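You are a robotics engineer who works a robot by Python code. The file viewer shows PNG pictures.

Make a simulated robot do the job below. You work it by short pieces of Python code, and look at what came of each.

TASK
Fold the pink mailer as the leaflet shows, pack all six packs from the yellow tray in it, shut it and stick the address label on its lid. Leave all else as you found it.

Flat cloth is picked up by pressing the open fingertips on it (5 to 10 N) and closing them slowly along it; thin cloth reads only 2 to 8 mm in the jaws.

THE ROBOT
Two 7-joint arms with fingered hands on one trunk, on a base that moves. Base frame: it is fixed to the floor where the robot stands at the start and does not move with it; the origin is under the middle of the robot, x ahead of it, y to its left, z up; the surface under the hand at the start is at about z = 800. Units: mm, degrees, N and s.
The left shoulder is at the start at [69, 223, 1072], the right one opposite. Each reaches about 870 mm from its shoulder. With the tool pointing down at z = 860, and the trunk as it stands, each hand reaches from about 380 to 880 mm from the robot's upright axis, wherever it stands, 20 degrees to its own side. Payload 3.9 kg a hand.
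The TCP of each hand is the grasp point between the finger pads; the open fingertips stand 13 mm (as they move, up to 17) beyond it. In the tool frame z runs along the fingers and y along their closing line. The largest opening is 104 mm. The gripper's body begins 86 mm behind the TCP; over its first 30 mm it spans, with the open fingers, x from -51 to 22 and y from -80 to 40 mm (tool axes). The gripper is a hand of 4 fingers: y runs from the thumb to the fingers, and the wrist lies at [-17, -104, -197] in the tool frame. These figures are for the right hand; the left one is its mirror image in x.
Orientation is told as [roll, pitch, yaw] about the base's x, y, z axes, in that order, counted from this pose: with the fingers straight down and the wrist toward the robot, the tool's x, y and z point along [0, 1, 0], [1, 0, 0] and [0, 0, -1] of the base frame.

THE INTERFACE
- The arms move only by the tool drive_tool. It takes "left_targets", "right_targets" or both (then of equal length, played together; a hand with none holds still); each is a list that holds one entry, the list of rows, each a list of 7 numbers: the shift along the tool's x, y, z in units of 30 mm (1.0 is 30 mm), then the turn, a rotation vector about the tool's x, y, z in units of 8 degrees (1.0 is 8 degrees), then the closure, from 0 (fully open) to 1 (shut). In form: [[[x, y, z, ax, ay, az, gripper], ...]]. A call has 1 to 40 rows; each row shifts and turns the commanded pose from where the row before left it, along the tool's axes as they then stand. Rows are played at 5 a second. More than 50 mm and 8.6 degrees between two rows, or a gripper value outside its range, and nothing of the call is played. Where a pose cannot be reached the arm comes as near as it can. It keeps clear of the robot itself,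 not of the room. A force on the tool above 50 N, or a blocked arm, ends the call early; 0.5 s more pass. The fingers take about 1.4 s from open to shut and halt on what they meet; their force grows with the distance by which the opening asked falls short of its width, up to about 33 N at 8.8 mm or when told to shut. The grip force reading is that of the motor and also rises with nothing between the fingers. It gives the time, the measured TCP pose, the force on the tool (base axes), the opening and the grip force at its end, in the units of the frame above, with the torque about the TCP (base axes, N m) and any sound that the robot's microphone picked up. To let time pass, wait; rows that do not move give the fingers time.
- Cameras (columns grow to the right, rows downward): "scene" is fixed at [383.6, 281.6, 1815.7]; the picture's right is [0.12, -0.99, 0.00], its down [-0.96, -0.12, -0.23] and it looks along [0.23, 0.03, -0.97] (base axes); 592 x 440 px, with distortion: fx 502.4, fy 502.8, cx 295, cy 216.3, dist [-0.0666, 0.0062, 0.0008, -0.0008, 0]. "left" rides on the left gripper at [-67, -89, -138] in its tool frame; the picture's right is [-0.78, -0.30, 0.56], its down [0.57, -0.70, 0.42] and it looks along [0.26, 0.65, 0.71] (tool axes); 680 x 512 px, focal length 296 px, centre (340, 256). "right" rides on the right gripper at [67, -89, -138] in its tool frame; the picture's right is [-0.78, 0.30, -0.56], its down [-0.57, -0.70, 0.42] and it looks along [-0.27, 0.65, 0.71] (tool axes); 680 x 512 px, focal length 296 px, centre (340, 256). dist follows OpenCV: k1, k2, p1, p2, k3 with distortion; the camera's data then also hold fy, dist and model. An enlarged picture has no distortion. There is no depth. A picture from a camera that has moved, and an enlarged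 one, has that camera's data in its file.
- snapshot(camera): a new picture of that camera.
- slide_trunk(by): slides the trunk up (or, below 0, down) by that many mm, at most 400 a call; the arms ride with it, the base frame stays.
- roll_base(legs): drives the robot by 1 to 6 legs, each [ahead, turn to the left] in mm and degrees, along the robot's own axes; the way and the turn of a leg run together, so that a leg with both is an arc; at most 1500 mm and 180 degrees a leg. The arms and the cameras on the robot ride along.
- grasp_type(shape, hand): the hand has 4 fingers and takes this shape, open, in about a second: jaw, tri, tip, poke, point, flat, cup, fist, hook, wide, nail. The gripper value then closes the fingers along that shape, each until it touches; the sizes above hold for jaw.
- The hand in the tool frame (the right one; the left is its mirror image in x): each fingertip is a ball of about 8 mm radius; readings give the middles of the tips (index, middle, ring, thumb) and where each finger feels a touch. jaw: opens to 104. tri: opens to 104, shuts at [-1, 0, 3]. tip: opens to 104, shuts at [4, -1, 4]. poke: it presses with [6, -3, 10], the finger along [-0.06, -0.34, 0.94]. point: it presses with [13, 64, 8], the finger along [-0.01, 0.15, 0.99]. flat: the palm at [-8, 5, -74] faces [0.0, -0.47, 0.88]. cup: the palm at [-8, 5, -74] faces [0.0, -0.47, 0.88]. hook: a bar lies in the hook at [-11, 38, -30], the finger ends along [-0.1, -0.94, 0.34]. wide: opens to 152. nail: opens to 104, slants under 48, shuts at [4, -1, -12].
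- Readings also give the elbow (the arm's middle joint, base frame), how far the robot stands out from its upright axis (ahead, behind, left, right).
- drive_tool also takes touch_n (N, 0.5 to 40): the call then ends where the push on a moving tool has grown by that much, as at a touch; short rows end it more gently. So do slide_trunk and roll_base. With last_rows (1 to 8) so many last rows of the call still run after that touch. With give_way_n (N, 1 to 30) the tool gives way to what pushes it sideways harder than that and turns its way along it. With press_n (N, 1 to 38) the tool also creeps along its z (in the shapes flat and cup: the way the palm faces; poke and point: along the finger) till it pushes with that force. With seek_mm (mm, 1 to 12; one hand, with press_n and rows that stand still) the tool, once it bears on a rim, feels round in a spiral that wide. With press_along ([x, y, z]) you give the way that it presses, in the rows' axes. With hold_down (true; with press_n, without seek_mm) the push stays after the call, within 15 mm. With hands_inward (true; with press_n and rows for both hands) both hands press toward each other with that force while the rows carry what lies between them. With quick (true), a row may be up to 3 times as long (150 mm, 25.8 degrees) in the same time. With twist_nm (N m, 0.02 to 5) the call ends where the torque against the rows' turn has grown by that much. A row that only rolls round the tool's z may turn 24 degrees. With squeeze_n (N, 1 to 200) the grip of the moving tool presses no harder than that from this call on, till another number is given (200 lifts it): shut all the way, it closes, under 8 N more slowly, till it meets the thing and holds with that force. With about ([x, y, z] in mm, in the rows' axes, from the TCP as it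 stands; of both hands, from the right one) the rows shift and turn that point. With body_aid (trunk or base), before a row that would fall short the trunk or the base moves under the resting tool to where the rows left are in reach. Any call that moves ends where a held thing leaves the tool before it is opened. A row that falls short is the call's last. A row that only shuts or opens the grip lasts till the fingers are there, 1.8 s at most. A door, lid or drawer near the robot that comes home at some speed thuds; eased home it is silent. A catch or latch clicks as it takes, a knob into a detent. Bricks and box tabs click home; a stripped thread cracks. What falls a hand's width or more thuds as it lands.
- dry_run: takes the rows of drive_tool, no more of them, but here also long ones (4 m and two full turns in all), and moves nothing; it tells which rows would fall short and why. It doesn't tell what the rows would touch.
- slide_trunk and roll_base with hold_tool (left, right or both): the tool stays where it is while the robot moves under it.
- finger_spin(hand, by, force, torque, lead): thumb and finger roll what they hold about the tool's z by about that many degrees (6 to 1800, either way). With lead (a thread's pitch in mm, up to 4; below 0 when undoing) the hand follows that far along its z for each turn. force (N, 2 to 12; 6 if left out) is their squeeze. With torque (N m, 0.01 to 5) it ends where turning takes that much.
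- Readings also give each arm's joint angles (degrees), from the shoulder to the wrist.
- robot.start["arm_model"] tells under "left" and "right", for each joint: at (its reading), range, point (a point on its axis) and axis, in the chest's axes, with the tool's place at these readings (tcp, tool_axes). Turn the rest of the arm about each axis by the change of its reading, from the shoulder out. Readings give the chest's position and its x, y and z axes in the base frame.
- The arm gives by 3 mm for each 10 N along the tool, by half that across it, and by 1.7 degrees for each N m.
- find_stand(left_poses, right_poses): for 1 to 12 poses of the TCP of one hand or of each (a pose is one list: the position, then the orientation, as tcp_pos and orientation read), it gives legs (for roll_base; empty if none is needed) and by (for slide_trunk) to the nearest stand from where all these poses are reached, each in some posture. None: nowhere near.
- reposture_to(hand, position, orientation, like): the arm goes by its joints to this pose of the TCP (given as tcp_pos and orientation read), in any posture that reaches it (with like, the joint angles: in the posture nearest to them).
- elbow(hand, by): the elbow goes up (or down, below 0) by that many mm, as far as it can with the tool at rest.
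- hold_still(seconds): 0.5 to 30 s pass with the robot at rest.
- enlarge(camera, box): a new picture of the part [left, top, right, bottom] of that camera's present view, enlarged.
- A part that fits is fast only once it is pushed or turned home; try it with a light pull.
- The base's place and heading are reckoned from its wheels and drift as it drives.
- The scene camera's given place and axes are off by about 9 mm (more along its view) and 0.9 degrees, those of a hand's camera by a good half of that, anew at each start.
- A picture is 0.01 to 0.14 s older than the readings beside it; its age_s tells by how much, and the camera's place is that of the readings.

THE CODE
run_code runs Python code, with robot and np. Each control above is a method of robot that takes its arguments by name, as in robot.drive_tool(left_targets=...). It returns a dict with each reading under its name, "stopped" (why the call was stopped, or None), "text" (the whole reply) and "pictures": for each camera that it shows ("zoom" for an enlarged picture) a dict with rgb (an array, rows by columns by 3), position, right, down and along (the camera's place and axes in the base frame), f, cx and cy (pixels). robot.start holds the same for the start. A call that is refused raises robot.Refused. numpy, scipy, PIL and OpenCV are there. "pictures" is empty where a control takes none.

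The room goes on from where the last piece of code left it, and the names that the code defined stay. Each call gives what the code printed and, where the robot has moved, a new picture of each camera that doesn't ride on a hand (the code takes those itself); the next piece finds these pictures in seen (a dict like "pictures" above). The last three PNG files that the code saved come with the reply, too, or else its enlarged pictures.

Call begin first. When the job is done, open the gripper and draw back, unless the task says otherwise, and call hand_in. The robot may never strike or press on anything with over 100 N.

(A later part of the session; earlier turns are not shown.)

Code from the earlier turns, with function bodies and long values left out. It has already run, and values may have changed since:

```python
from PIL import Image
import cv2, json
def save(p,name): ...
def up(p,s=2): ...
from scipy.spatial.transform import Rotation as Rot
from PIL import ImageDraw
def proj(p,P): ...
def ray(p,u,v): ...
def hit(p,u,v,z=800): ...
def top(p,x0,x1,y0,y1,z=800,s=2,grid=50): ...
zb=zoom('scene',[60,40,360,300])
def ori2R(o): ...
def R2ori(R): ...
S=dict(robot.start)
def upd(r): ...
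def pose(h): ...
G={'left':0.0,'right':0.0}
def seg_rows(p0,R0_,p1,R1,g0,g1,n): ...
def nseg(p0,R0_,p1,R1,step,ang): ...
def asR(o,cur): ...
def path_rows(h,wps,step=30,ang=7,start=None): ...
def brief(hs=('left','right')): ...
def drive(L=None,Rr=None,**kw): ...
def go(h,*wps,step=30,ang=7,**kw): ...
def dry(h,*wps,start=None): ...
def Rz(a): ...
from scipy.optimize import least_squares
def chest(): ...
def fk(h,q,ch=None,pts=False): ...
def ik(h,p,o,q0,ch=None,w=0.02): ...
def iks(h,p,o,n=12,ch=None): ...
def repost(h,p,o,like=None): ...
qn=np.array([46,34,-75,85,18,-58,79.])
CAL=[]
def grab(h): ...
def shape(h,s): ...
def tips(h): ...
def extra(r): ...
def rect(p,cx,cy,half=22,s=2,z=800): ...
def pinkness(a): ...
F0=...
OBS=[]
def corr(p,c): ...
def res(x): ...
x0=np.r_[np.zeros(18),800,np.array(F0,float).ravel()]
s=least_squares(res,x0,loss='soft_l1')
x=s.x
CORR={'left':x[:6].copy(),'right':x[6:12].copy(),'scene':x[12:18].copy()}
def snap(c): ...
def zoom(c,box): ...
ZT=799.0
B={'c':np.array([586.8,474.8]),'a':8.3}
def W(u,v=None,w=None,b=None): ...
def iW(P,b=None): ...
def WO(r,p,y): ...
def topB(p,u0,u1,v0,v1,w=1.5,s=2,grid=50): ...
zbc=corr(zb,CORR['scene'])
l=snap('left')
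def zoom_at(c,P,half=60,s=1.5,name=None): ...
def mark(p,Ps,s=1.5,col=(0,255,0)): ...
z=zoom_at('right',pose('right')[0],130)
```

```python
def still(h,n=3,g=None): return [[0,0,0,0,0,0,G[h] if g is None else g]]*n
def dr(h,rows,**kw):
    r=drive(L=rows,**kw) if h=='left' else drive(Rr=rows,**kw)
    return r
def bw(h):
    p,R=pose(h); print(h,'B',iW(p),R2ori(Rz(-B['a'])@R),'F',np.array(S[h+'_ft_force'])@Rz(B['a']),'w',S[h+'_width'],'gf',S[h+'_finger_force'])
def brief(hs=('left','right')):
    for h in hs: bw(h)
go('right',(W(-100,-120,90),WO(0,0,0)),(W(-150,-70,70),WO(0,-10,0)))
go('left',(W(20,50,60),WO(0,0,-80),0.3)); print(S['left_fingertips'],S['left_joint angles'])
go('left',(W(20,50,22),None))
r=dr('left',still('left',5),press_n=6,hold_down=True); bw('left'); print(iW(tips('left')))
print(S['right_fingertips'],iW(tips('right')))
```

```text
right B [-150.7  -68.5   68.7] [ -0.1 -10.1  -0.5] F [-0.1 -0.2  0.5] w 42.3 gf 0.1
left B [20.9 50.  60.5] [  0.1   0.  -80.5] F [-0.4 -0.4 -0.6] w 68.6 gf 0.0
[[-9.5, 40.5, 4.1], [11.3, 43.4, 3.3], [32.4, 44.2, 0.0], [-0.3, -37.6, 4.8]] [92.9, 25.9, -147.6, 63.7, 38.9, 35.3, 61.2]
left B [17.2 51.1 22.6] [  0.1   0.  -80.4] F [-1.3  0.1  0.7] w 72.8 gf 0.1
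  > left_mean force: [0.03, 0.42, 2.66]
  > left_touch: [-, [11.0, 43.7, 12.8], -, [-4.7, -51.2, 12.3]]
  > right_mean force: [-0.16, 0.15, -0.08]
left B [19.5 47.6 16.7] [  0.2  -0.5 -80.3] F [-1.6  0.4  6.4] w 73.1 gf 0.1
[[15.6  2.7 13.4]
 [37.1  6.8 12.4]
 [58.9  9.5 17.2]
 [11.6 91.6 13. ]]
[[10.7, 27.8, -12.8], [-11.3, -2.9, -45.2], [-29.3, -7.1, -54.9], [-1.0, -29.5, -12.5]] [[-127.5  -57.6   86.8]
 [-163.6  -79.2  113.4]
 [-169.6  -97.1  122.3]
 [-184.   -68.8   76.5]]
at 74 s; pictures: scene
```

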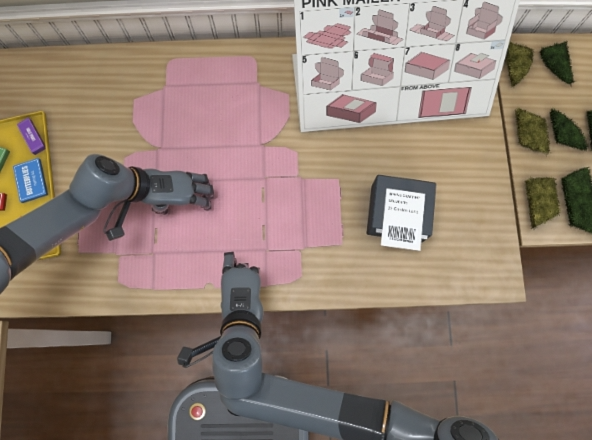

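```python
ZT=800.0
go('right',(W(-142,-60,18),WO(0,-10,0)))
r=dr('right',still('right',4),press_n=2.5); bw('right'); print(S['right_fingertips'],iW(tips('right')))
z=zoom_at('right',W(-150,-60,0),90); mark(z,list(tips('right'))+[pose('right')[0]]).save('b.png')
Image.fromarray(snap('left')['rgb']).save('a.png')
```

```text
> left_touch: [-, [9.7, 43.5, 13.6], -, [-3.9, -51.5, 12.3]]
right B [-139.8  -61.2   19.3] [  0.3 -10.1   0.5] F [ 0.6 -0.4 -0.6] w 42.3 gf 0.1
  > left_mean force: [-0.22, 1.08, 5.96]
  > left_touch: [-, [9.8, 44.2, 12.8], -, [-4.3, -52.1, 12.5]]
  > right_mean force: [0.28, 0.06, -0.13]
right B [-138.9  -60.6   14.9] [  0.3 -10.1   0.5] F [-0.5  0.5 -0.2] w 42.3 gf 0.1
[[10.7, 27.8, -12.8], [-11.3, -2.9, -45.2], [-29.3, -7.1, -54.9], [-1.0, -29.5, -12.5]] [[-113.9  -49.7   32.4]
 [-149.6  -72.2   58.8]
 [-155.2  -90.3   67.6]
 [-170.1  -61.9   22. ]]
at 77 s; pictures: scene, b.png, a.png
```

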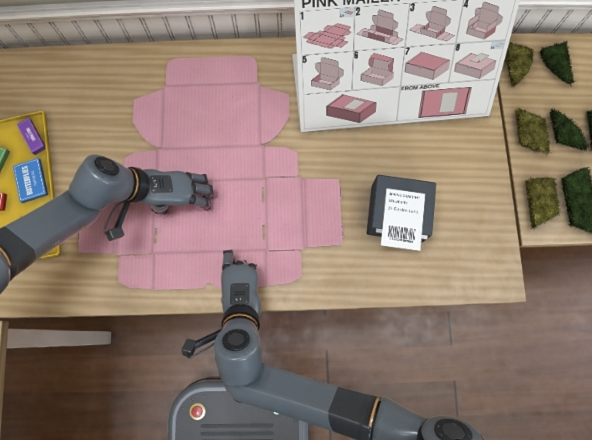

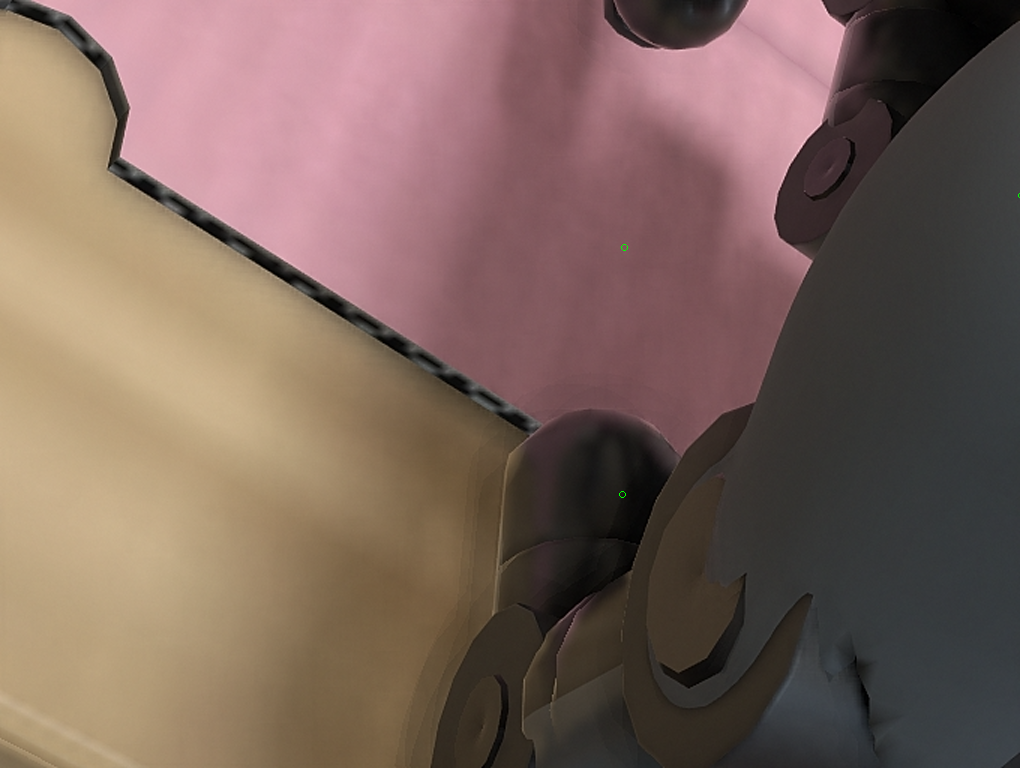

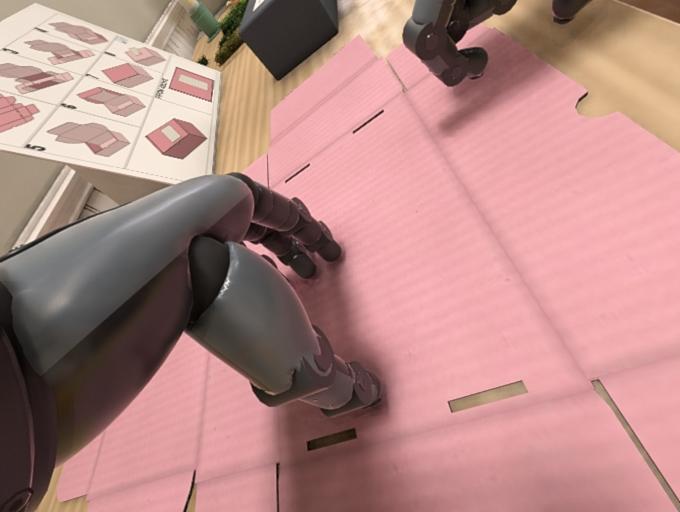

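```python
def down_t(h): return [float(x) for x in pose(h)[1].T@np.array([0,0,-1.])]
def rel_rows(h,d,n,g=None):
    R=pose(h)[1]; s=R.T@(Rz(B['a'])@np.asarray(d,float))/n/30
    g1=G[h] if g is None else g
    return [list(s)+[0,0,0,G[h]+(g1-G[h])*(i+1)/n] for i in range(n)]
def extra(r):
    known=('time','left_','right_','trunk travel','robot x','stands out','chest ','left joints allow','right joints allow')
    for ln in r['text'].split('\n'):
        if (not ln.startswith(known) or (VERB and ('touch' in ln or 'mean' in ln))) and not ln.startswith('stopped'): print('  >',ln)
VERB=True
r=dr('right',rel_rows('right',[-3,0,-6],2))
r=dr('right',still('right',12),press_n=2.5,press_along=down_t('right')); bw('right'); print(S['right_fingertips'],iW(tips('right')))
z=zoom_at('right',W(-150,-60,0),90); mark(z,list(tips('right'))+[pose('right')[0]],1).save('a.png')
```

```text
> left_touch: [-, [10.2, 43.7, 13.2], -, [-3.8, -50.6, 12.4]]
  > left_mean force: [-0.28, 1.54, 5.96]
  > left_touch: [-, [10.4, 43.9, 12.7], -, [-3.2, -51.2, 11.7]]
  > right_mean force: [-0.02, -0.07, 1.28]
  > right_touch: [-, -, -, [4.9, -32.1, -5.8]]
right B [-140.8  -60.9    2.1] [  0.3 -10.    0.5] F [0.3 1.8 1.6] w 41.8 gf 0.0
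[[10.7, 27.8, -12.8], [-11.3, -2.9, -45.2], [-29.3, -7.1, -54.9], [1.5, -29.2, -13.8]] [[-115.7  -50.1   19.6]
 [-151.4  -72.5   46.1]
 [-157.   -90.6   54.8]
 [-171.9  -59.8   10.6]]
at 80 s; pictures: scene, a.png
```

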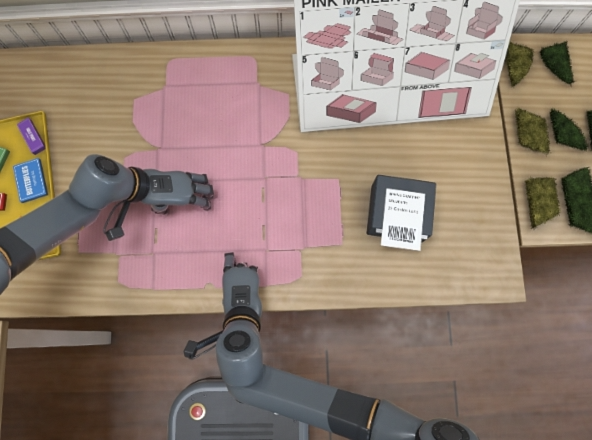

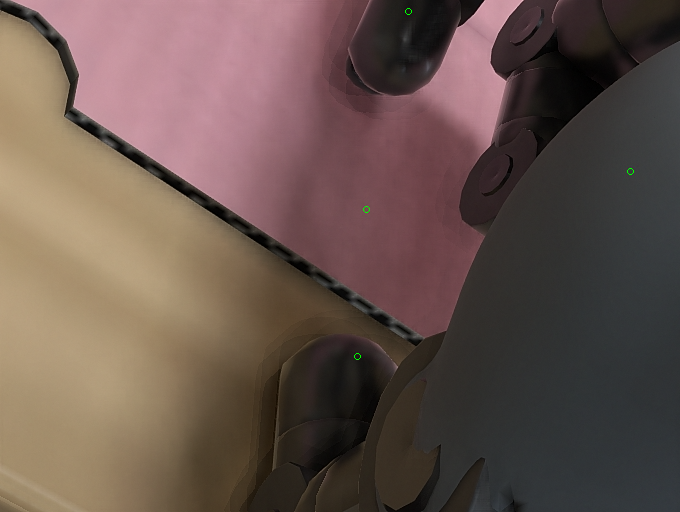

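```python
r=dr('right',rel_rows('right',[22,0,0],11),press_n=2,press_along=down_t('right')); bw('right'); print(S['right_fingertips'],iW(tips('right')))
z=zoom_at('right',W(-140,-60,0),90); a=np.array(mark(z,list(tips('right'))+[pose('right')[0]],1))
z=zoom_at('left',W(-140,-60,0),120)
Image.fromarray(np.hstack([a,z['rgb']])).save('a.png')
```

```text
> left_touch: [-, [9.3, 46.6, 12.8], -, [-4.2, -51.0, 11.4]]
  > right_touch: [-, -, -, [-3.7, -23.5, -4.6]]
right B [-120.7  -61.6    0.8] [  0.3 -10.    0.5] F [-2.7 -1.1  0.7] w 42.2 gf 0.2
[[10.7, 27.8, -12.8], [-11.3, -2.9, -45.2], [-29.3, -7.1, -54.9], [0.3, -29.7, -12.4]] [[ -95.6  -50.8   18.3]
 [-131.3  -73.3   44.8]
 [-136.9  -91.4   53.5]
 [-152.1  -61.7    7.9]]
at 83 s; pictures: scene, a.png
```

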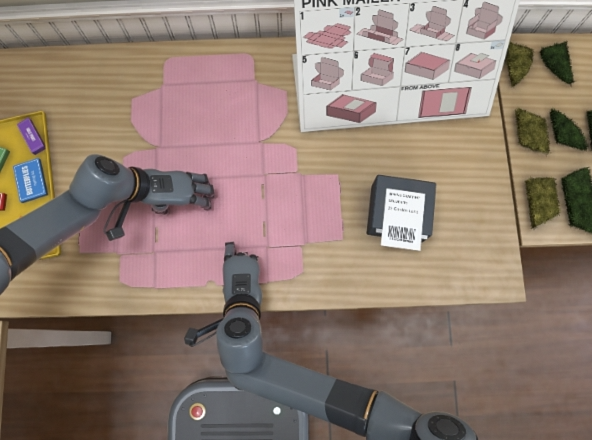

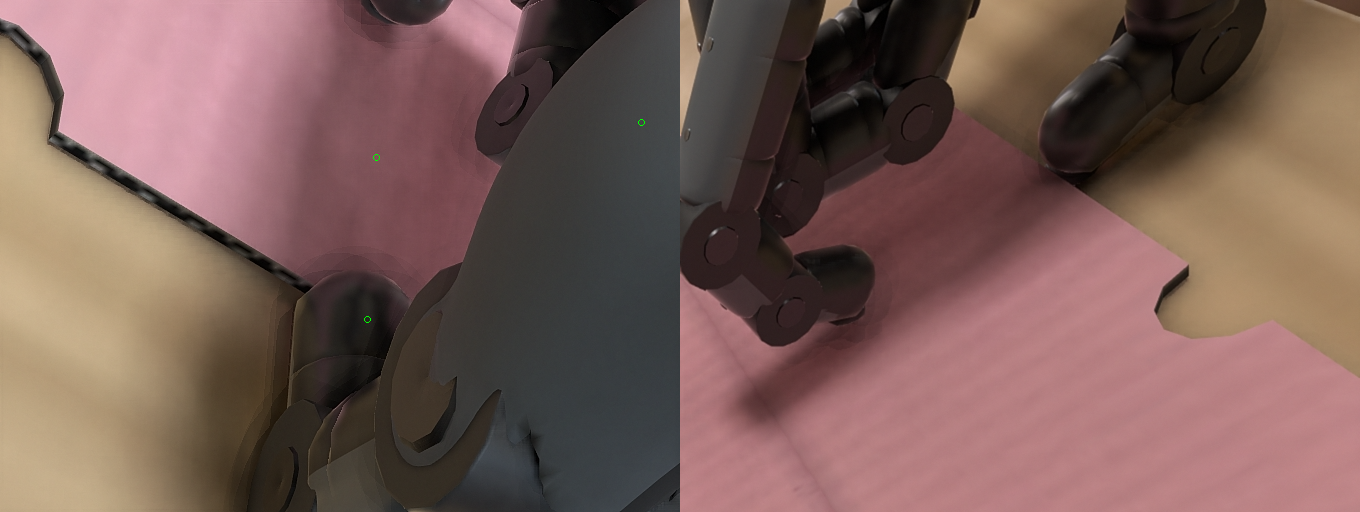

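```python
r=dr('left',still('left',8),press_n=16,hold_down=True); bw('left')
r=dr('right',rel_rows('right',[2,0,0],2)+rel_rows('right',[3,0,12],6)); bw('right'); print(S['right_fingertips'],iW(tips('right')))
def two(P,hr=90,hl=120,name='a.png'):
    a=zoom_at('left',P,hl)['rgb']; b=zoom_at('right',P,hr)['rgb']
    Image.fromarray(np.hstack([a,b])).save(name)
two(W(-140,-60,0))
```

```text
> left_mean force: [-0.95, 0.63, 15.13]
  > left_touch: [[-15.0, 40.9, 12.2], [9.3, 42.1, 12.9], -, [-3.7, -47.4, 12.2]]
  > right_mean force: [-1.0, -0.35, -0.13]
  > right_touch: [-, -, -, [1.2, -28.8, -4.4]]
left B [20.  51.2 15.5] [  0.2  -0.1 -80.1] F [-0.8  0.9 16.2] w 66.1 gf 1.1
  > left_touch: [[-15.6, 45.5, 12.0], [9.0, 43.0, 11.8], -, [-4.2, -48.5, 11.7]]
right B [-114.2  -61.    13. ] [  0.3 -10.2   0.5] F [-0.1  0.   0.5] w 42.2 gf 0.0
[[10.7, 27.8, -12.8], [-11.3, -2.9, -45.2], [-29.3, -7.1, -54.9], [1.0, -29.4, -13.7]] [[ -89.2  -50.1   30.6]
 [-124.9  -72.6   56.9]
 [-130.6  -90.7   65.6]
 [-145.6  -60.3   21.3]]
at 88 s; pictures: scene, a.png
```

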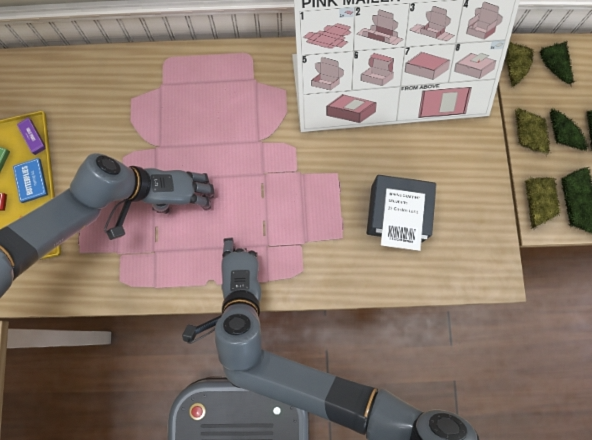

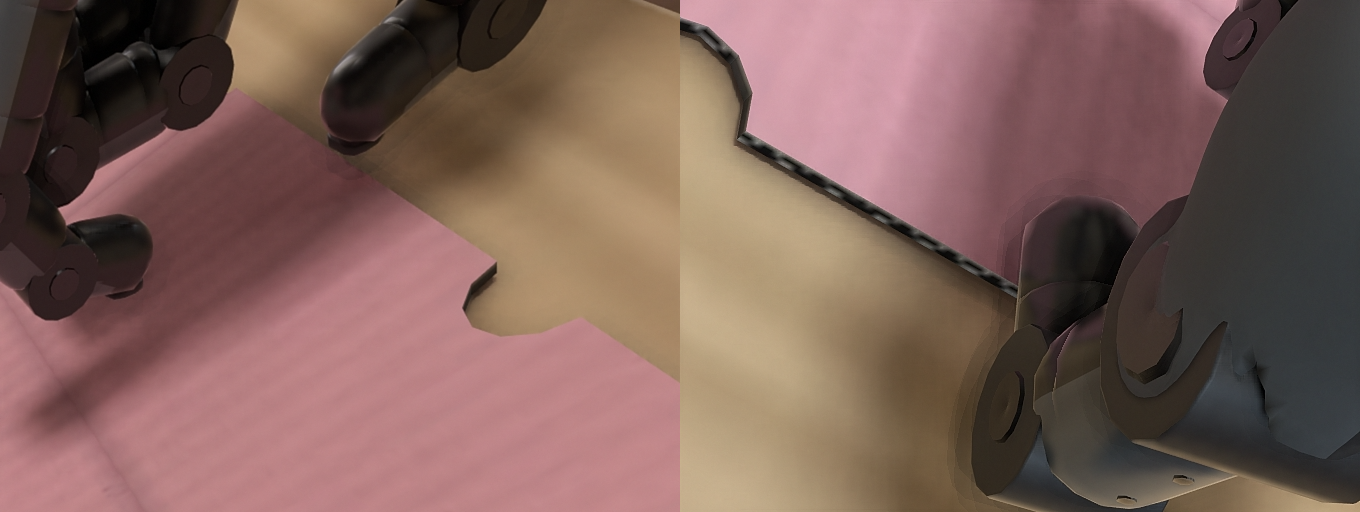

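```python
REF=np.array(topB(zbc,-200,400,-300,300,w=0.4,s=1,grid=0))
def pmask(a):
    a=a.astype(np.float32); return ((a[...,2]-a[...,1])/(a.sum(-1)+30)>0.0)&((a[...,0]-a[...,1])/(a.sum(-1)+30)>0.06)
def find_flat(pts=None,show=False):
    z=zoom('scene',[40,20,380,340])
    I=np.array(topB(z,-350,400,-350,350,w=2,s=1,grid=0)); Ip=pinkness(I); Rp=pinkness(REF)
    A=[];Bq=[]
    for (u,v) in pts or [(272,173),(272,-173),(371,95),(371,-95),(133,187),(133,-187),(70,272),(70,-272),(-70,272),(-70,-272),(-135,187),(-135,-187),(152,112),(152,-112),(40,112),(-40,112),(40,-112),(-40,-112),(-152,0)]:
        r0,c0=400-u,300-v; T=Rp[r0-16:r0+17,c0-16:c0+17]; r1,c1=400-u,350-v
        a0,b0=max(r1-40,0),max(c1-40,0)
        m=cv2.matchTemplate(Ip[a0:r1+41,b0:c1+41],T,cv2.TM_CCOEFF_NORMED); _,mx,_,(c,r_)=cv2.minMaxLoc(m)
        if mx>0.8: A.append((u,v)); Bq.append((400-(a0+r_+16),350-(b0+c+16)))
    A=np.array(A,float);Bq=np.array(Bq,float)
    f=lambda x:(A@Rz(x[2])[:2,:2].T+x[:2]-Bq).ravel()
    s=least_squares(f,[0,0,0.],loss='cauchy'); print('n',len(A),'shift',s.x,'med',np.median(np.abs(s.fun)))
    B['c']=W(s.x[0],s.x[1],0)[:2]; B['a']+=s.x[2]; print(B)
find_flat()
go('right',(W(-140,-50,12),WO(0,-3,0)))
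go('right',(W(-140,-50,5),WO(0,-3,0)))
r=dr('right',still('right',12),press_n=3.5,press_along=down_t('right')); bw('right'); print(S['right_fingertips'],iW(tips('right')))
r=dr('right',rel_rows('right',[14,0,0],14),press_n=3.5,press_along=down_t('right')); bw('right'); print(S['right_fingertips'],iW(tips('right')))
two(W(-150,-50,0),70,70)
```

```text
n 18 shift [ 6.1 -0.3  1.4] med 0.44635708609546043
{'c': array([592.8, 475.4]), 'a': np.float64(9.672408470264688)}
  > left_touch: [[-14.8, 44.5, 12.5], [8.6, 42.5, 11.0], -, [-3.7, -47.5, 12.7]]
right B [-141.2  -49.4   13.1] [-0.1 -3.1 -0.5] F [-0.2  0.8  0.1] w 42.2 gf 0.0
  > left_touch: [[-15.6, 45.1, 11.7], [8.3, 43.3, 12.2], -, [-3.8, -47.8, 12.2]]
right B [-139.1  -48.8    2.3] [-0.2 -2.6  0.1] F [-0.2 -0.2 -0.2] w 42.2 gf 0.1
  > left_mean force: [0.16, -0.35, 15.13]
  > left_touch: [[-15.0, 45.0, 11.9], [8.6, 42.6, 12.2], -, [-3.9, -48.0, 11.2]]
  > right_mean force: [0.06, -0.12, 2.46]
  > right_touch: [[14.3, 21.8, -4.2], -, -, -]
right B [-139.4  -50.2   -2.3] [ 0.1 -3.  -0.1] F [-0.3  0.1  4.4] w 40.7 gf 0.1
[[9.8, 26.5, -11.4], [-11.3, -2.9, -45.2], [-29.3, -7.1, -54.9], [1.0, -29.4, -13.7]] [[-113.5  -40.5   10.5]
 [-144.6  -61.6   42.7]
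 [-149.4  -79.6   52.1]
 [-169.4  -49.2    9.8]]
  > left_touch: [[-15.3, 44.8, 12.3], [6.9, 43.5, 12.3], -, [-3.7, -48.6, 12.0]]
  > right_touch: [[14.7, 22.9, -3.8], -, -, [-4.1, -22.9, -5.6]]
right B [-126.9  -49.5   -3. ] [ 0.1 -2.9  0.1] F [-4.6  1.3  4.1] w 41.5 gf 0.1
[[10.1, 27.5, -11.5], [-11.3, -2.9, -45.2], [-29.3, -7.1, -54.9], [0.7, -30.2, -13.1]] [[-100.   -39.4    9.9]
 [-132.   -60.9   42. ]
 [-136.7  -78.9   51.4]
 [-157.7  -48.9    8.6]]
at 95 s; pictures: scene, a.png
```

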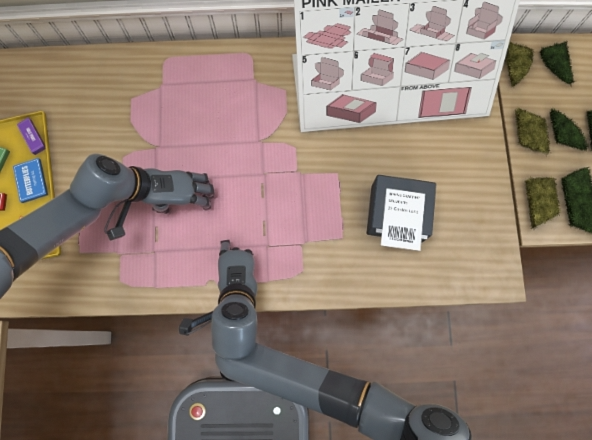

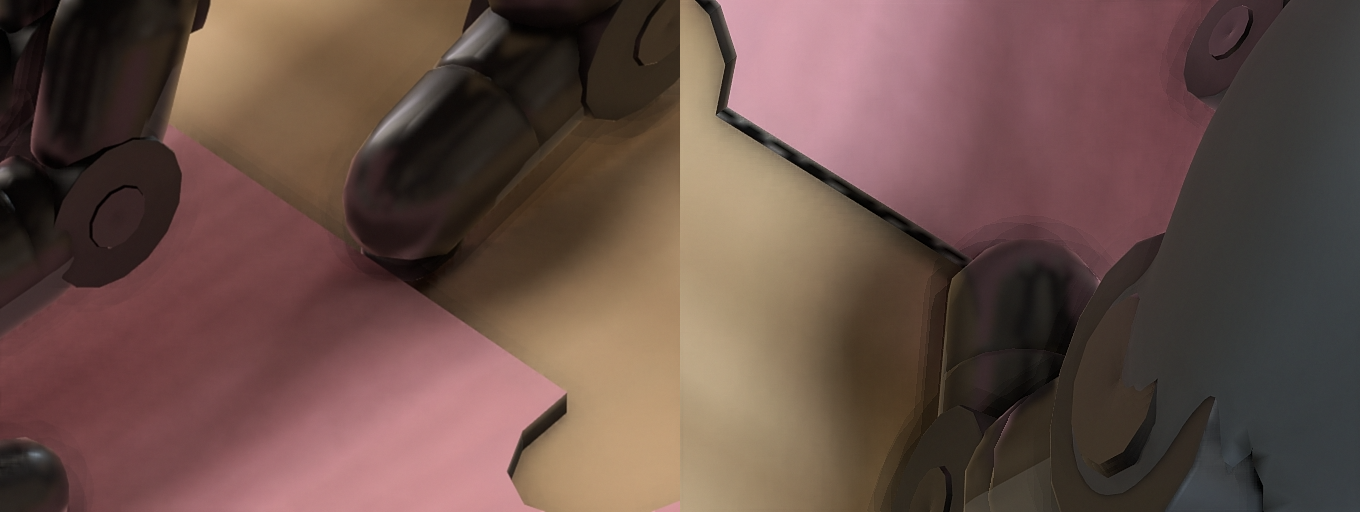

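```python
def pivot(h,tp,Rn,d=(0,0,0)):
    p,R=pose(h); P=p+R@np.asarray(tp,float)+Rz(B['a'])@np.asarray(d,float); return P-Rn@np.asarray(tp,float),Rn
TN=[0,-23,-3.5]
go('right',pivot('right',TN,WO(0,-9,0),(1.5,0,0)),step=2,ang=1.5); print(S['right_fingertips'])
go('right',pivot('right',TN,WO(0,-9,0),(2,0,0)),step=1); print(S['right_fingertips'])
two(W(-150,-50,0),70,70,'a.png')
go('right',pivot('right',TN,WO(0,-14,0),(0.5,0,7)),step=1); print(S['right_fingertips'])
two(W(-150,-50,0),70,70,'b.png')
```

```text
> left_touch: [[-14.3, 45.3, 12.1], [7.3, 43.4, 12.0], -, [-4.3, -47.7, 11.7]]
  > right_touch: [-, -, -, [-0.8, -30.4, -5.6]]
right B [-125.   -48.     0.4] [ 0.  -8.7  0.1] F [-5.7  0.4  4.6] w 42.6 gf 0.1
[[10.1, 27.5, -11.5], [-11.3, -2.9, -45.2], [-29.3, -7.1, -54.9], [0.9, -31.0, -12.5]]
  > left_touch: [[-16.0, 46.6, 12.3], [7.9, 43.1, 11.5], -, [-3.6, -49.0, 11.9]]
  > right_touch: [-, -, -, [-1.2, -27.7, -4.8]]
right B [-124.8  -48.4    1.2] [ 0.  -8.9  0. ] F [-7.5 -2.1  3. ] w 42.5 gf 0.1
[[10.1, 27.5, -11.5], [-11.3, -2.9, -45.2], [-29.3, -7.1, -54.9], [0.4, -28.6, -13.1]]
  > left_touch: [[-16.3, 46.9, 12.1], [8.4, 43.1, 11.5], -, [-2.9, -50.5, 12.2]]
  > right_touch: [-, -, -, [-4.5, -21.6, -5.6]]
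right B [-123.6  -49.6    6.3] [ -0.4 -14.2  -0.1] F [-4.1 -2.  -0.5] w 41.2 gf 0.0
[[10.1, 27.5, -11.5], [-11.3, -2.9, -45.2], [-29.3, -7.1, -54.9], [0.4, -28.9, -12.4]]
at 100 s; pictures: scene, a.png, b.png
```

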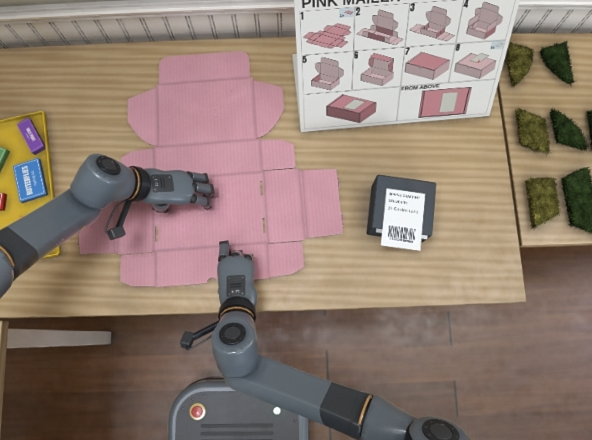

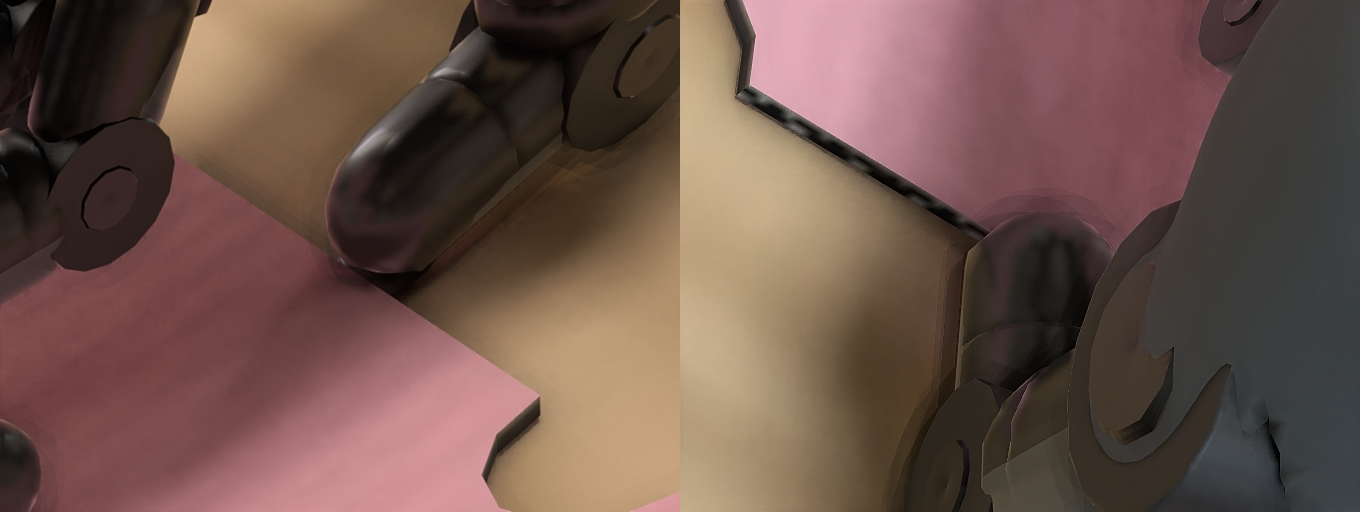

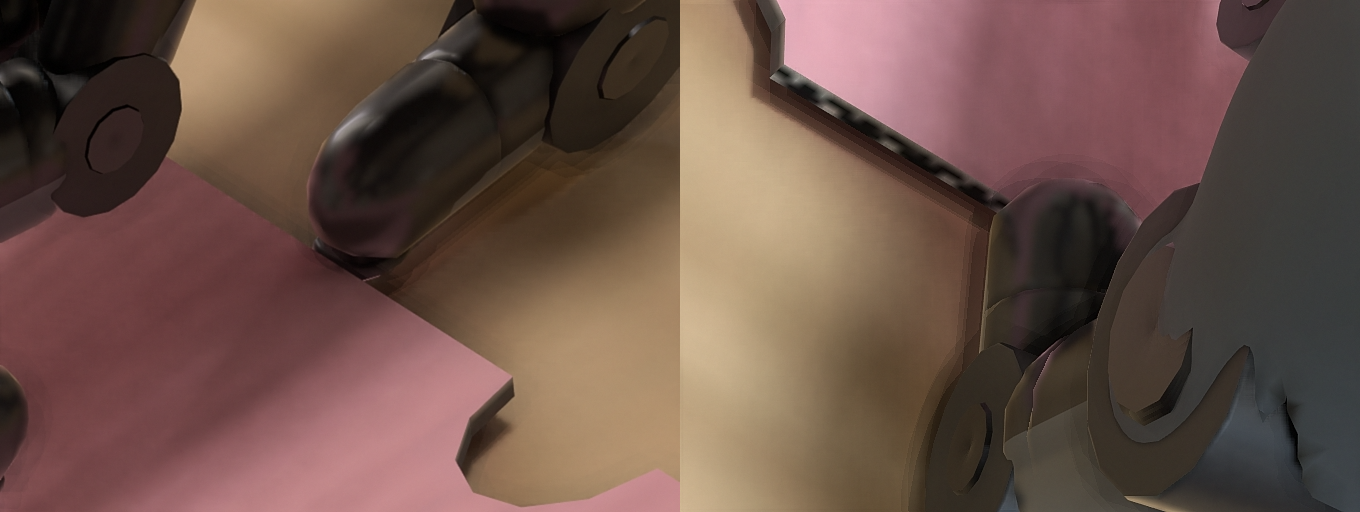

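```python
VERB=False
def tdir(h,d): 
    d=np.asarray(d,float); return [float(x) for x in pose(h)[1].T@(Rz(B['a'])@d/np.linalg.norm(d))]
for th in (5,12,20,28,36):
    t=np.radians(th+4)
    r=dr('right',rel_rows('right',np.array([np.sin(t),0,np.cos(t)])*10.5,4),press_n=3,press_along=tdir('right',[np.cos(t),0,-np.sin(t)])); bw('right'); print(S.get('right_touch'))
    F=np.array(S['right_ft_force'])
    if np.linalg.norm(F)<1.2: break
two(W(-140,-50,30),120,160,'b.png')
```

```text
right B [-119.3  -48.2   18.6] [ -0.3 -14.3  -0.1] F [-0.6  0.2  1.1] w 41.9 gf 0.0
[None, None, None, [-4.5, -21.6, -5.6]]
right B [-112.   -49.7   27.9] [ -0.3 -14.1  -0.1] F [ 0.2 -0.  -0.4] w 41.9 gf 0.0
[None, None, None, [-4.5, -21.6, -5.6]]
at 102 s; pictures: scene, b.png
```

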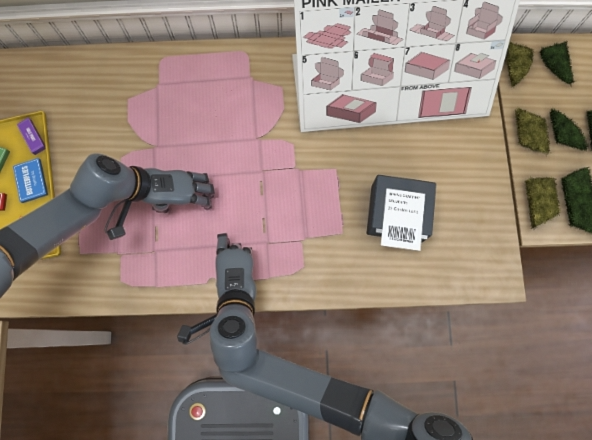

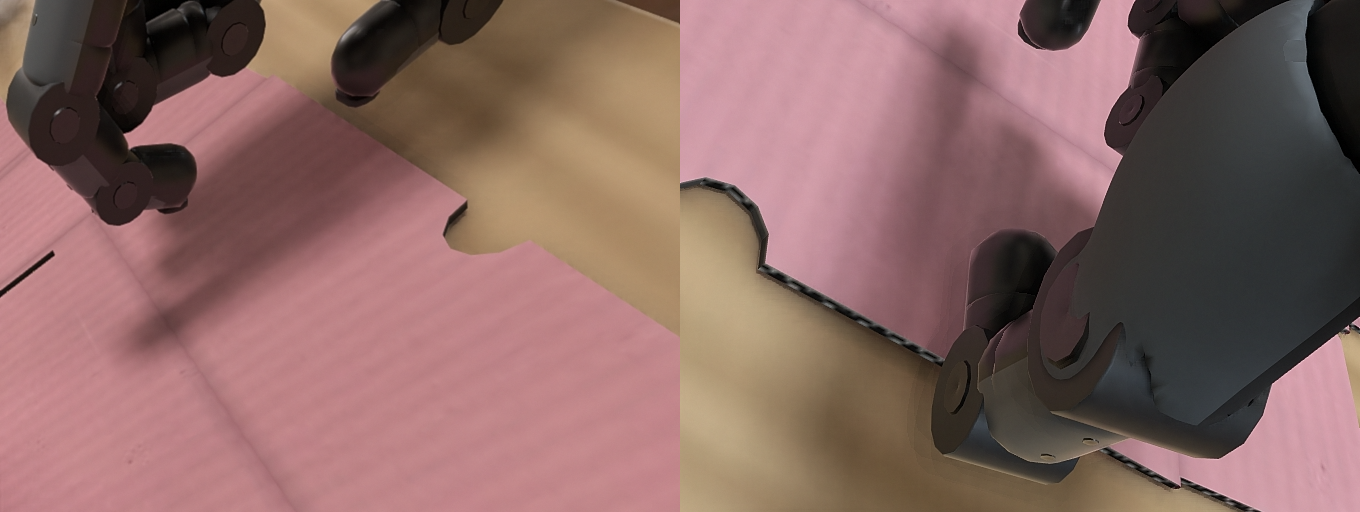

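```python
go('right',(W(-150,-200,120),WO(0,0,0)))
go('right',(W(-100,-330,200),WO(0,0,0)))
find_flat()
sc=snap('scene')
z=zoom('scene',[0,200,560,400])
top(z,330,560,-100,850,z=800,s=1.5).save('a.png')
z=zoom('scene',[340,150,470,270]); Image.fromarray(z['rgb']).save('b.png')
```

```text
right B [-152.1 -200.4  119.1] [ 0.  -0.2  0.1] F [ 0.6 -0.2 -0.1] w 41.9 gf 0.0
right B [ -97.2 -330.5  200.7] [ 0.  -0.2  0.1] F [-0.3  0.1  0. ] w 41.9 gf 0.1
n 18 shift [3.8 0.9 1.3] med 0.26950062978782086
{'c': array([596.4, 476.9]), 'a': np.float64(10.946689836478933)}
at 106 s; pictures: scene, a.png, b.png
```

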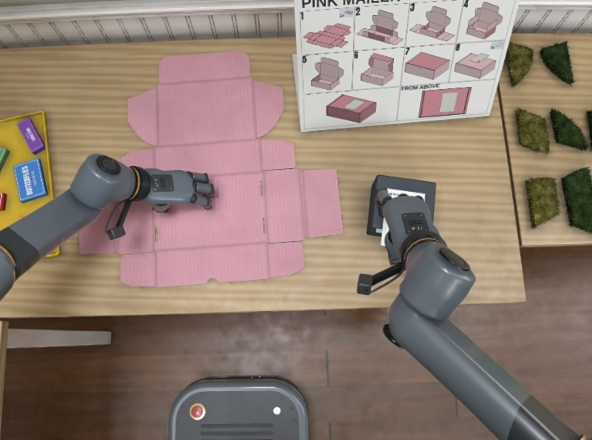

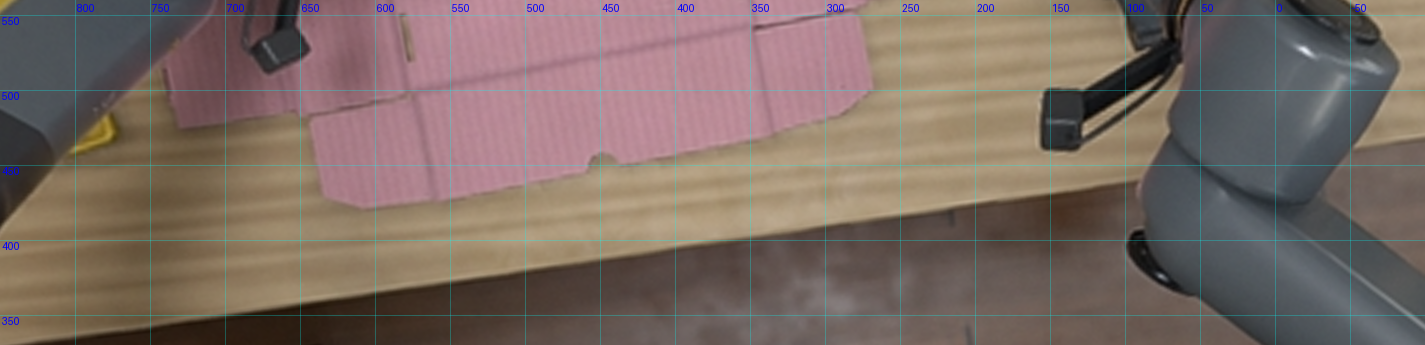

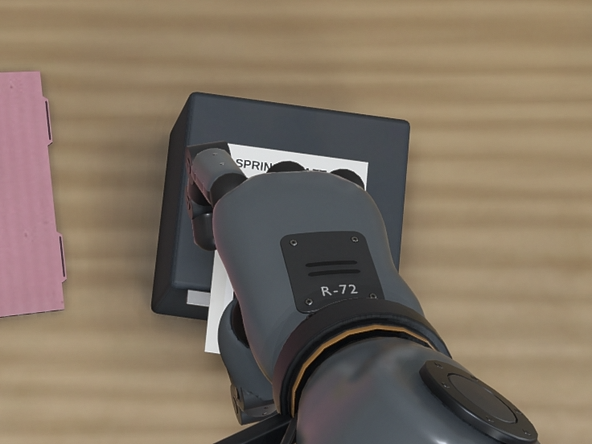

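```python
TE={'c':np.array([387.,450.]),'a':8.3}
def drag(h,target_c,target_a,N=8,step=8):
    p,R=pose(h); da=target_a-B['a']
    p1=np.r_[target_c,0]+Rz(da)@(p-np.r_[B['c'],0]); R1=Rz(da)@R
    rows=seg_rows(p,R,p1,R1,G[h],G[h],nseg(p,R,p1,R1,step,2))
    r=dr(h,rows,press_n=N,press_along=down_t(h),hold_down=True)
    B['c']=np.array(target_c,float); B['a']=target_a; bw(h)
r=dr('left',still('left',6),press_n=9,hold_down=True); bw('left')
tc=W(86,iW(np.r_[B['c'],0],TE)[1],0,TE)[:2]; print(tc)
drag('left',tc,8.3,N=9)
find_flat(); print(iW(np.r_[B['c'],800],TE))
```

```text
left B [11.9 47.5 14.2] [  0.3  -0.2 -82.9] F [ 1.  -0.6 11.3] w 71.2 gf 0.5
[472.6 458.9]
left B [13.  46.5 15.1] [  0.3  -0.3 -82.7] F [ 4.1 -0.4  9.3] w 72.4 gf 0.3
n 4 shift [ 7.6  9.  -3.5] med 14.466783314335373
{'c': array([478.8, 468.9]), 'a': np.float64(4.830865514427727)}
[93.6  5.4  0. ]
at 111 s; pictures: scene, 161_zoom.png
```

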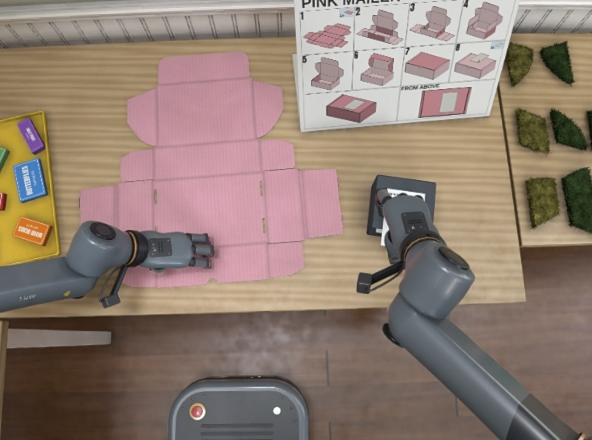

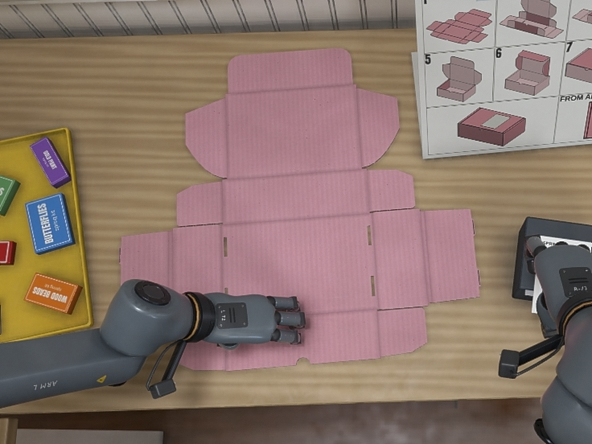

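```python
B={'c':np.array([596.4,476.9]),'a':10.95}
go('left',(pose('left')[0]+[0,0,70],None,0))
find_flat()
shape('left','flat')
q,e=ik('left',W(-80,60,90),WO(0,0,-25),qn); print(q,e)
repost('left',W(-80,60,90),WO(0,0,-25),q)
print(iW(tips('left')))
go('right',(W(-60,-200,110),WO(0,-20,55)))
z=zoom_at('right',pose('left')[0]+[40,0,30],200); mark(z,list(tips('left'))+[pose('left')[0]]).save('a.png')
```

```text
left B [-112.2   52.7   82. ] [  0.1  -0.2 -85.4] F [-0.6 -0.2  0.3] w 96.3 gf 0.0
n 17 shift [-1.1  0.5  0.3] med 0.3080072603384991
{'c': array([595.2, 477.1]), 'a': np.float64(11.26418380297879)}
left flat [[-16.4, 94.4, -21.7], [11.1, 102.1, -16.2], [38.4, 92.1, -18.7], [-47.6, 50.8, -45.3]] 0.0
[ 31.9  44.1 -61.2 111.1  19.4 -60.9  53.5] 0.0006594282328699724
left B [-79.4  60.   90.4] [  0.    0.  -25.1] F [ 1.  -0.2  0. ] w 0.0 gf 0.0
[33.0, 44.7, -62.4, 111.1, 19.7, -60.3, 54.5] [168.3, 813.0, 1106.9]
[[ -1.8   5.4 111.4]
 [ 20.8  24.9 110.1]
 [ 24.7  54.1 114.5]
 [-47.3  -2.2 137. ]]
right B [ -58.4 -200.7  112.8] [  0.2 -20.   54.8] F [-0.   0.5  0.5] w 41.9 gf 0.1
at 119 s; pictures: scene, a.png
```

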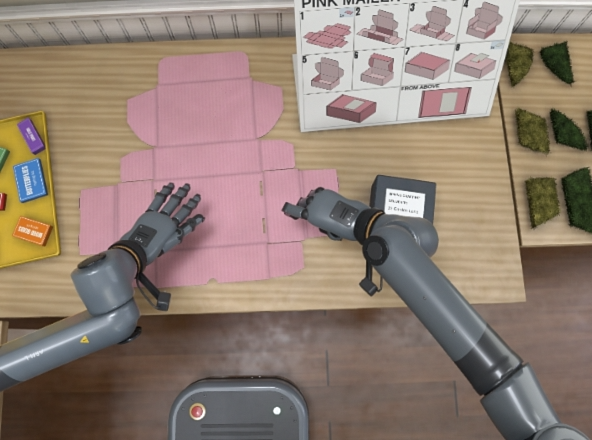

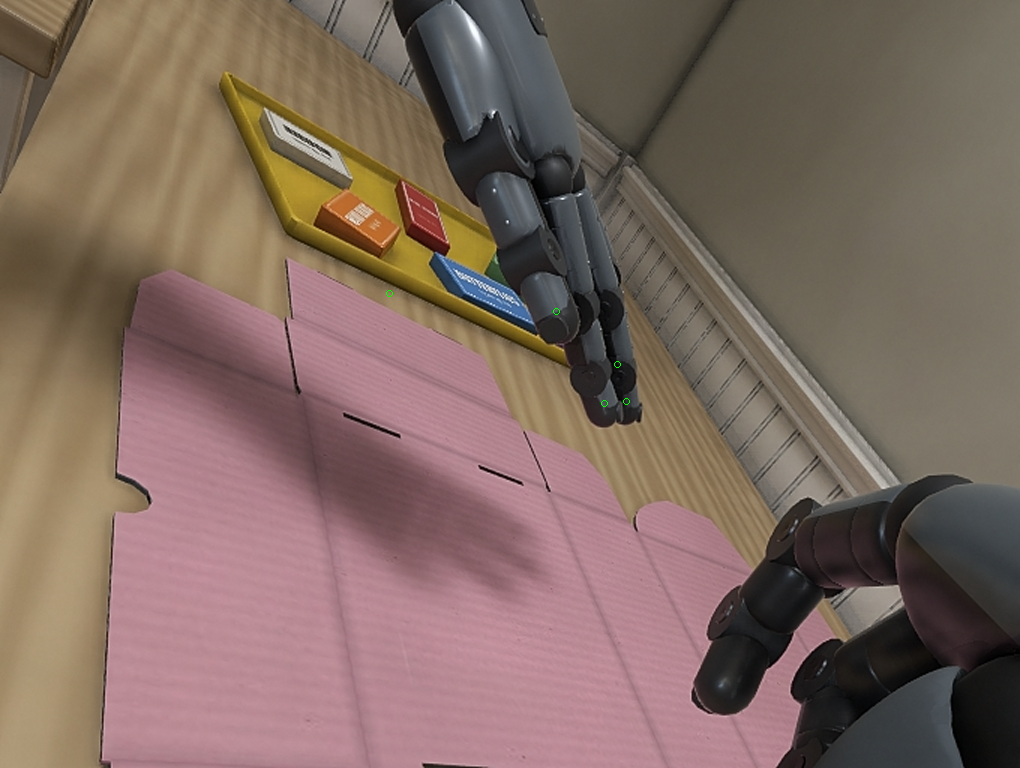

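```python
VERB=True
go('right',(W(-60,-280,160),WO(0,-10,45)))
go('left',(W(-45,30,5),WO(0,0,-25)))
r=dr('left',still('left',14),press_n=8,press_along=down_t('left'),hold_down=True); bw('left'); print(iW(tips('left')))
B0=dict(B)
drag('left',B['c']+(tc-B['c'])*0.2,B['a']-0.6,N=8,step=5)
find_flat(); print(iW(np.r_[B['c'],800],TE))
```

```text
right B [ -61.7 -282.1  160.2] [ -0.1 -10.2  45. ] F [-0.9 -1.   0.8] w 41.9 gf 0.0
left B [-45.   27.8   4.7] [  0.1   0.  -25.2] F [ 0.1 -0.2  0.1] w 0.0 gf 0.2
  > left_mean force: [-0.98, 0.34, 3.76]
  > left_touch: [-, [11.0, 106.8, -15.7], -, -]
  > right_mean force: [0.09, 0.08, -0.12]
left B [-45.   27.8 -15.6] [  0.   -1.7 -24.7] F [0.5 1.2 7.9] w 96.2 gf 0.0
[[ 34.5 -27.5  12.4]
 [ 56.5  -7.1   8.4]
 [ 58.4  22.9  11.4]
 [-13.7 -33.7  32.6]]
  > left_touch: [-, [10.7, 106.6, -16.1], -, -]
left B [-41.3  27.3 -15.8] [ -0.3  -1.7 -25. ] F [ 2.9 -0.2  9.5] w 96.2 gf 0.1
n 19 shift [17.1 -0.6  0.4] med 0.380238912010185
{'c': array([587.6, 476.1]), 'a': np.float64(11.114162583261638)}
[202.3  -3.1   0. ]
at 126 s; pictures: scene, 175_zoom.png
```

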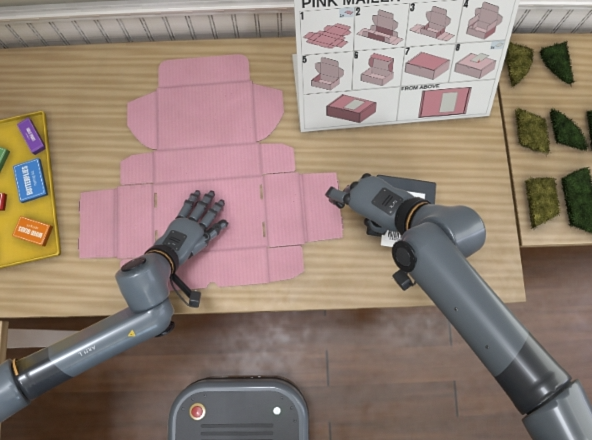

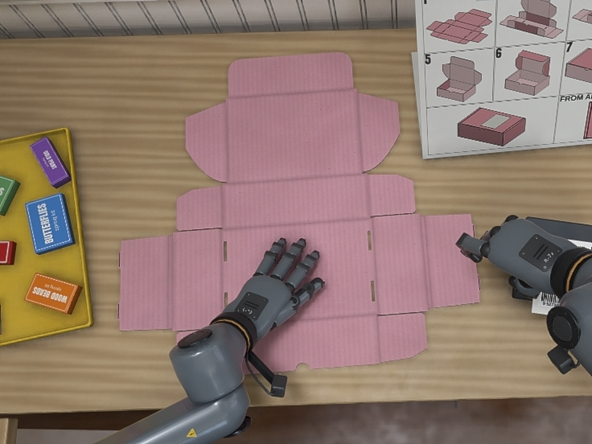

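```python
go('left',(pose('left')[0]+[0,0,70],None))
shape('left','nail')
find_flat()
go('left',(W(62,230,60),WO(0,6,0),0.6)); go('right',(W(62,-230,160),WO(0,6,0),0.6),(W(62,-230,60),WO(0,6,0),0.6))
go('left',(W(62,230,8),WO(0,6,0)));go('right',(W(62,-230,8),WO(0,6,0)))
r=dr('left',still('left',14),press_n=1.5,press_along=down_t('left')); bw('left'); print(iW(tips('left')))
r=dr('right',still('right',14),press_n=1.5,press_along=down_t('right')); bw('right'); print(iW(tips('right')))
a=zoom_at('left',W(72,220,0),100)['rgb']; b=zoom_at('right',W(72,-220,0),100)['rgb']; Image.fromarray(np.hstack([a,b])).save('a.png')
```

```text
left B [-60.7  30.3  48.5] [ -0.2  -0.2 -25.1] F [ 0.  -0.4 -0.1] w 96.2 gf 0.1
left nail [[-11.7, 59.1, 1.3], [11.3, -3.7, -40.1], [30.0, -6.5, -50.8], [-8.7, -52.9, 4.3]] 94.3
n 18 shift [-3.   1.4 -0. ] med 0.2037124202794871
{'c': array([584.4, 476.8]), 'a': np.float64(11.081266625894404)}
left B [ 61.4 228.2  59.9] [ 0.   5.9 -0.4] F [ 0.3 -0.4 -0.6] w 40.8 gf 0.1
right B [  61.  -228.6   59.9] [-0.3  6.  -0.1] F [-0.7  0.4  0.3] w 41.9 gf 0.0
left B [ 62.9 230.1   9.1] [0.3 6.5 0.1] F [-0.6 -0.5  0.8] w 40.8 gf 0.1
right B [  61.8 -230.8    6.7] [ 0.2  6.1 -0.2] F [-0.5 -0.4  0.6] w 41.9 gf 0.0
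  > left_mean force: [0.05, -0.08, -0.03]
  > right_mean force: [0.06, -0.08, 0.12]
left B [ 63.  230.7  -0.1] [0.3 6.5 0.1] F [ 0.1 -0.7  0.4] w 40.8 gf 0.1
[[ 91.4 220.9   7.6]
 [ 65.2 241.8  45.6]
 [ 61.8 260.3  54.4]
 [ 35.1 231.7  16.7]]
  > left_mean force: [-0.05, 0.07, 0.03]
  > right_mean force: [0.13, -0.04, -0.03]
right B [  61.  -229.8    0.2] [ 0.1  6.  -0.2] F [ 1.3 -0.8 -0.3] w 41.9 gf 0.0
[[  89.6 -219.8    8.8]
 [  62.8 -241.1   45.4]
 [  59.6 -259.2   55.5]
 [  33.6 -229.3   15.6]]
at 142 s; pictures: scene, a.png
```

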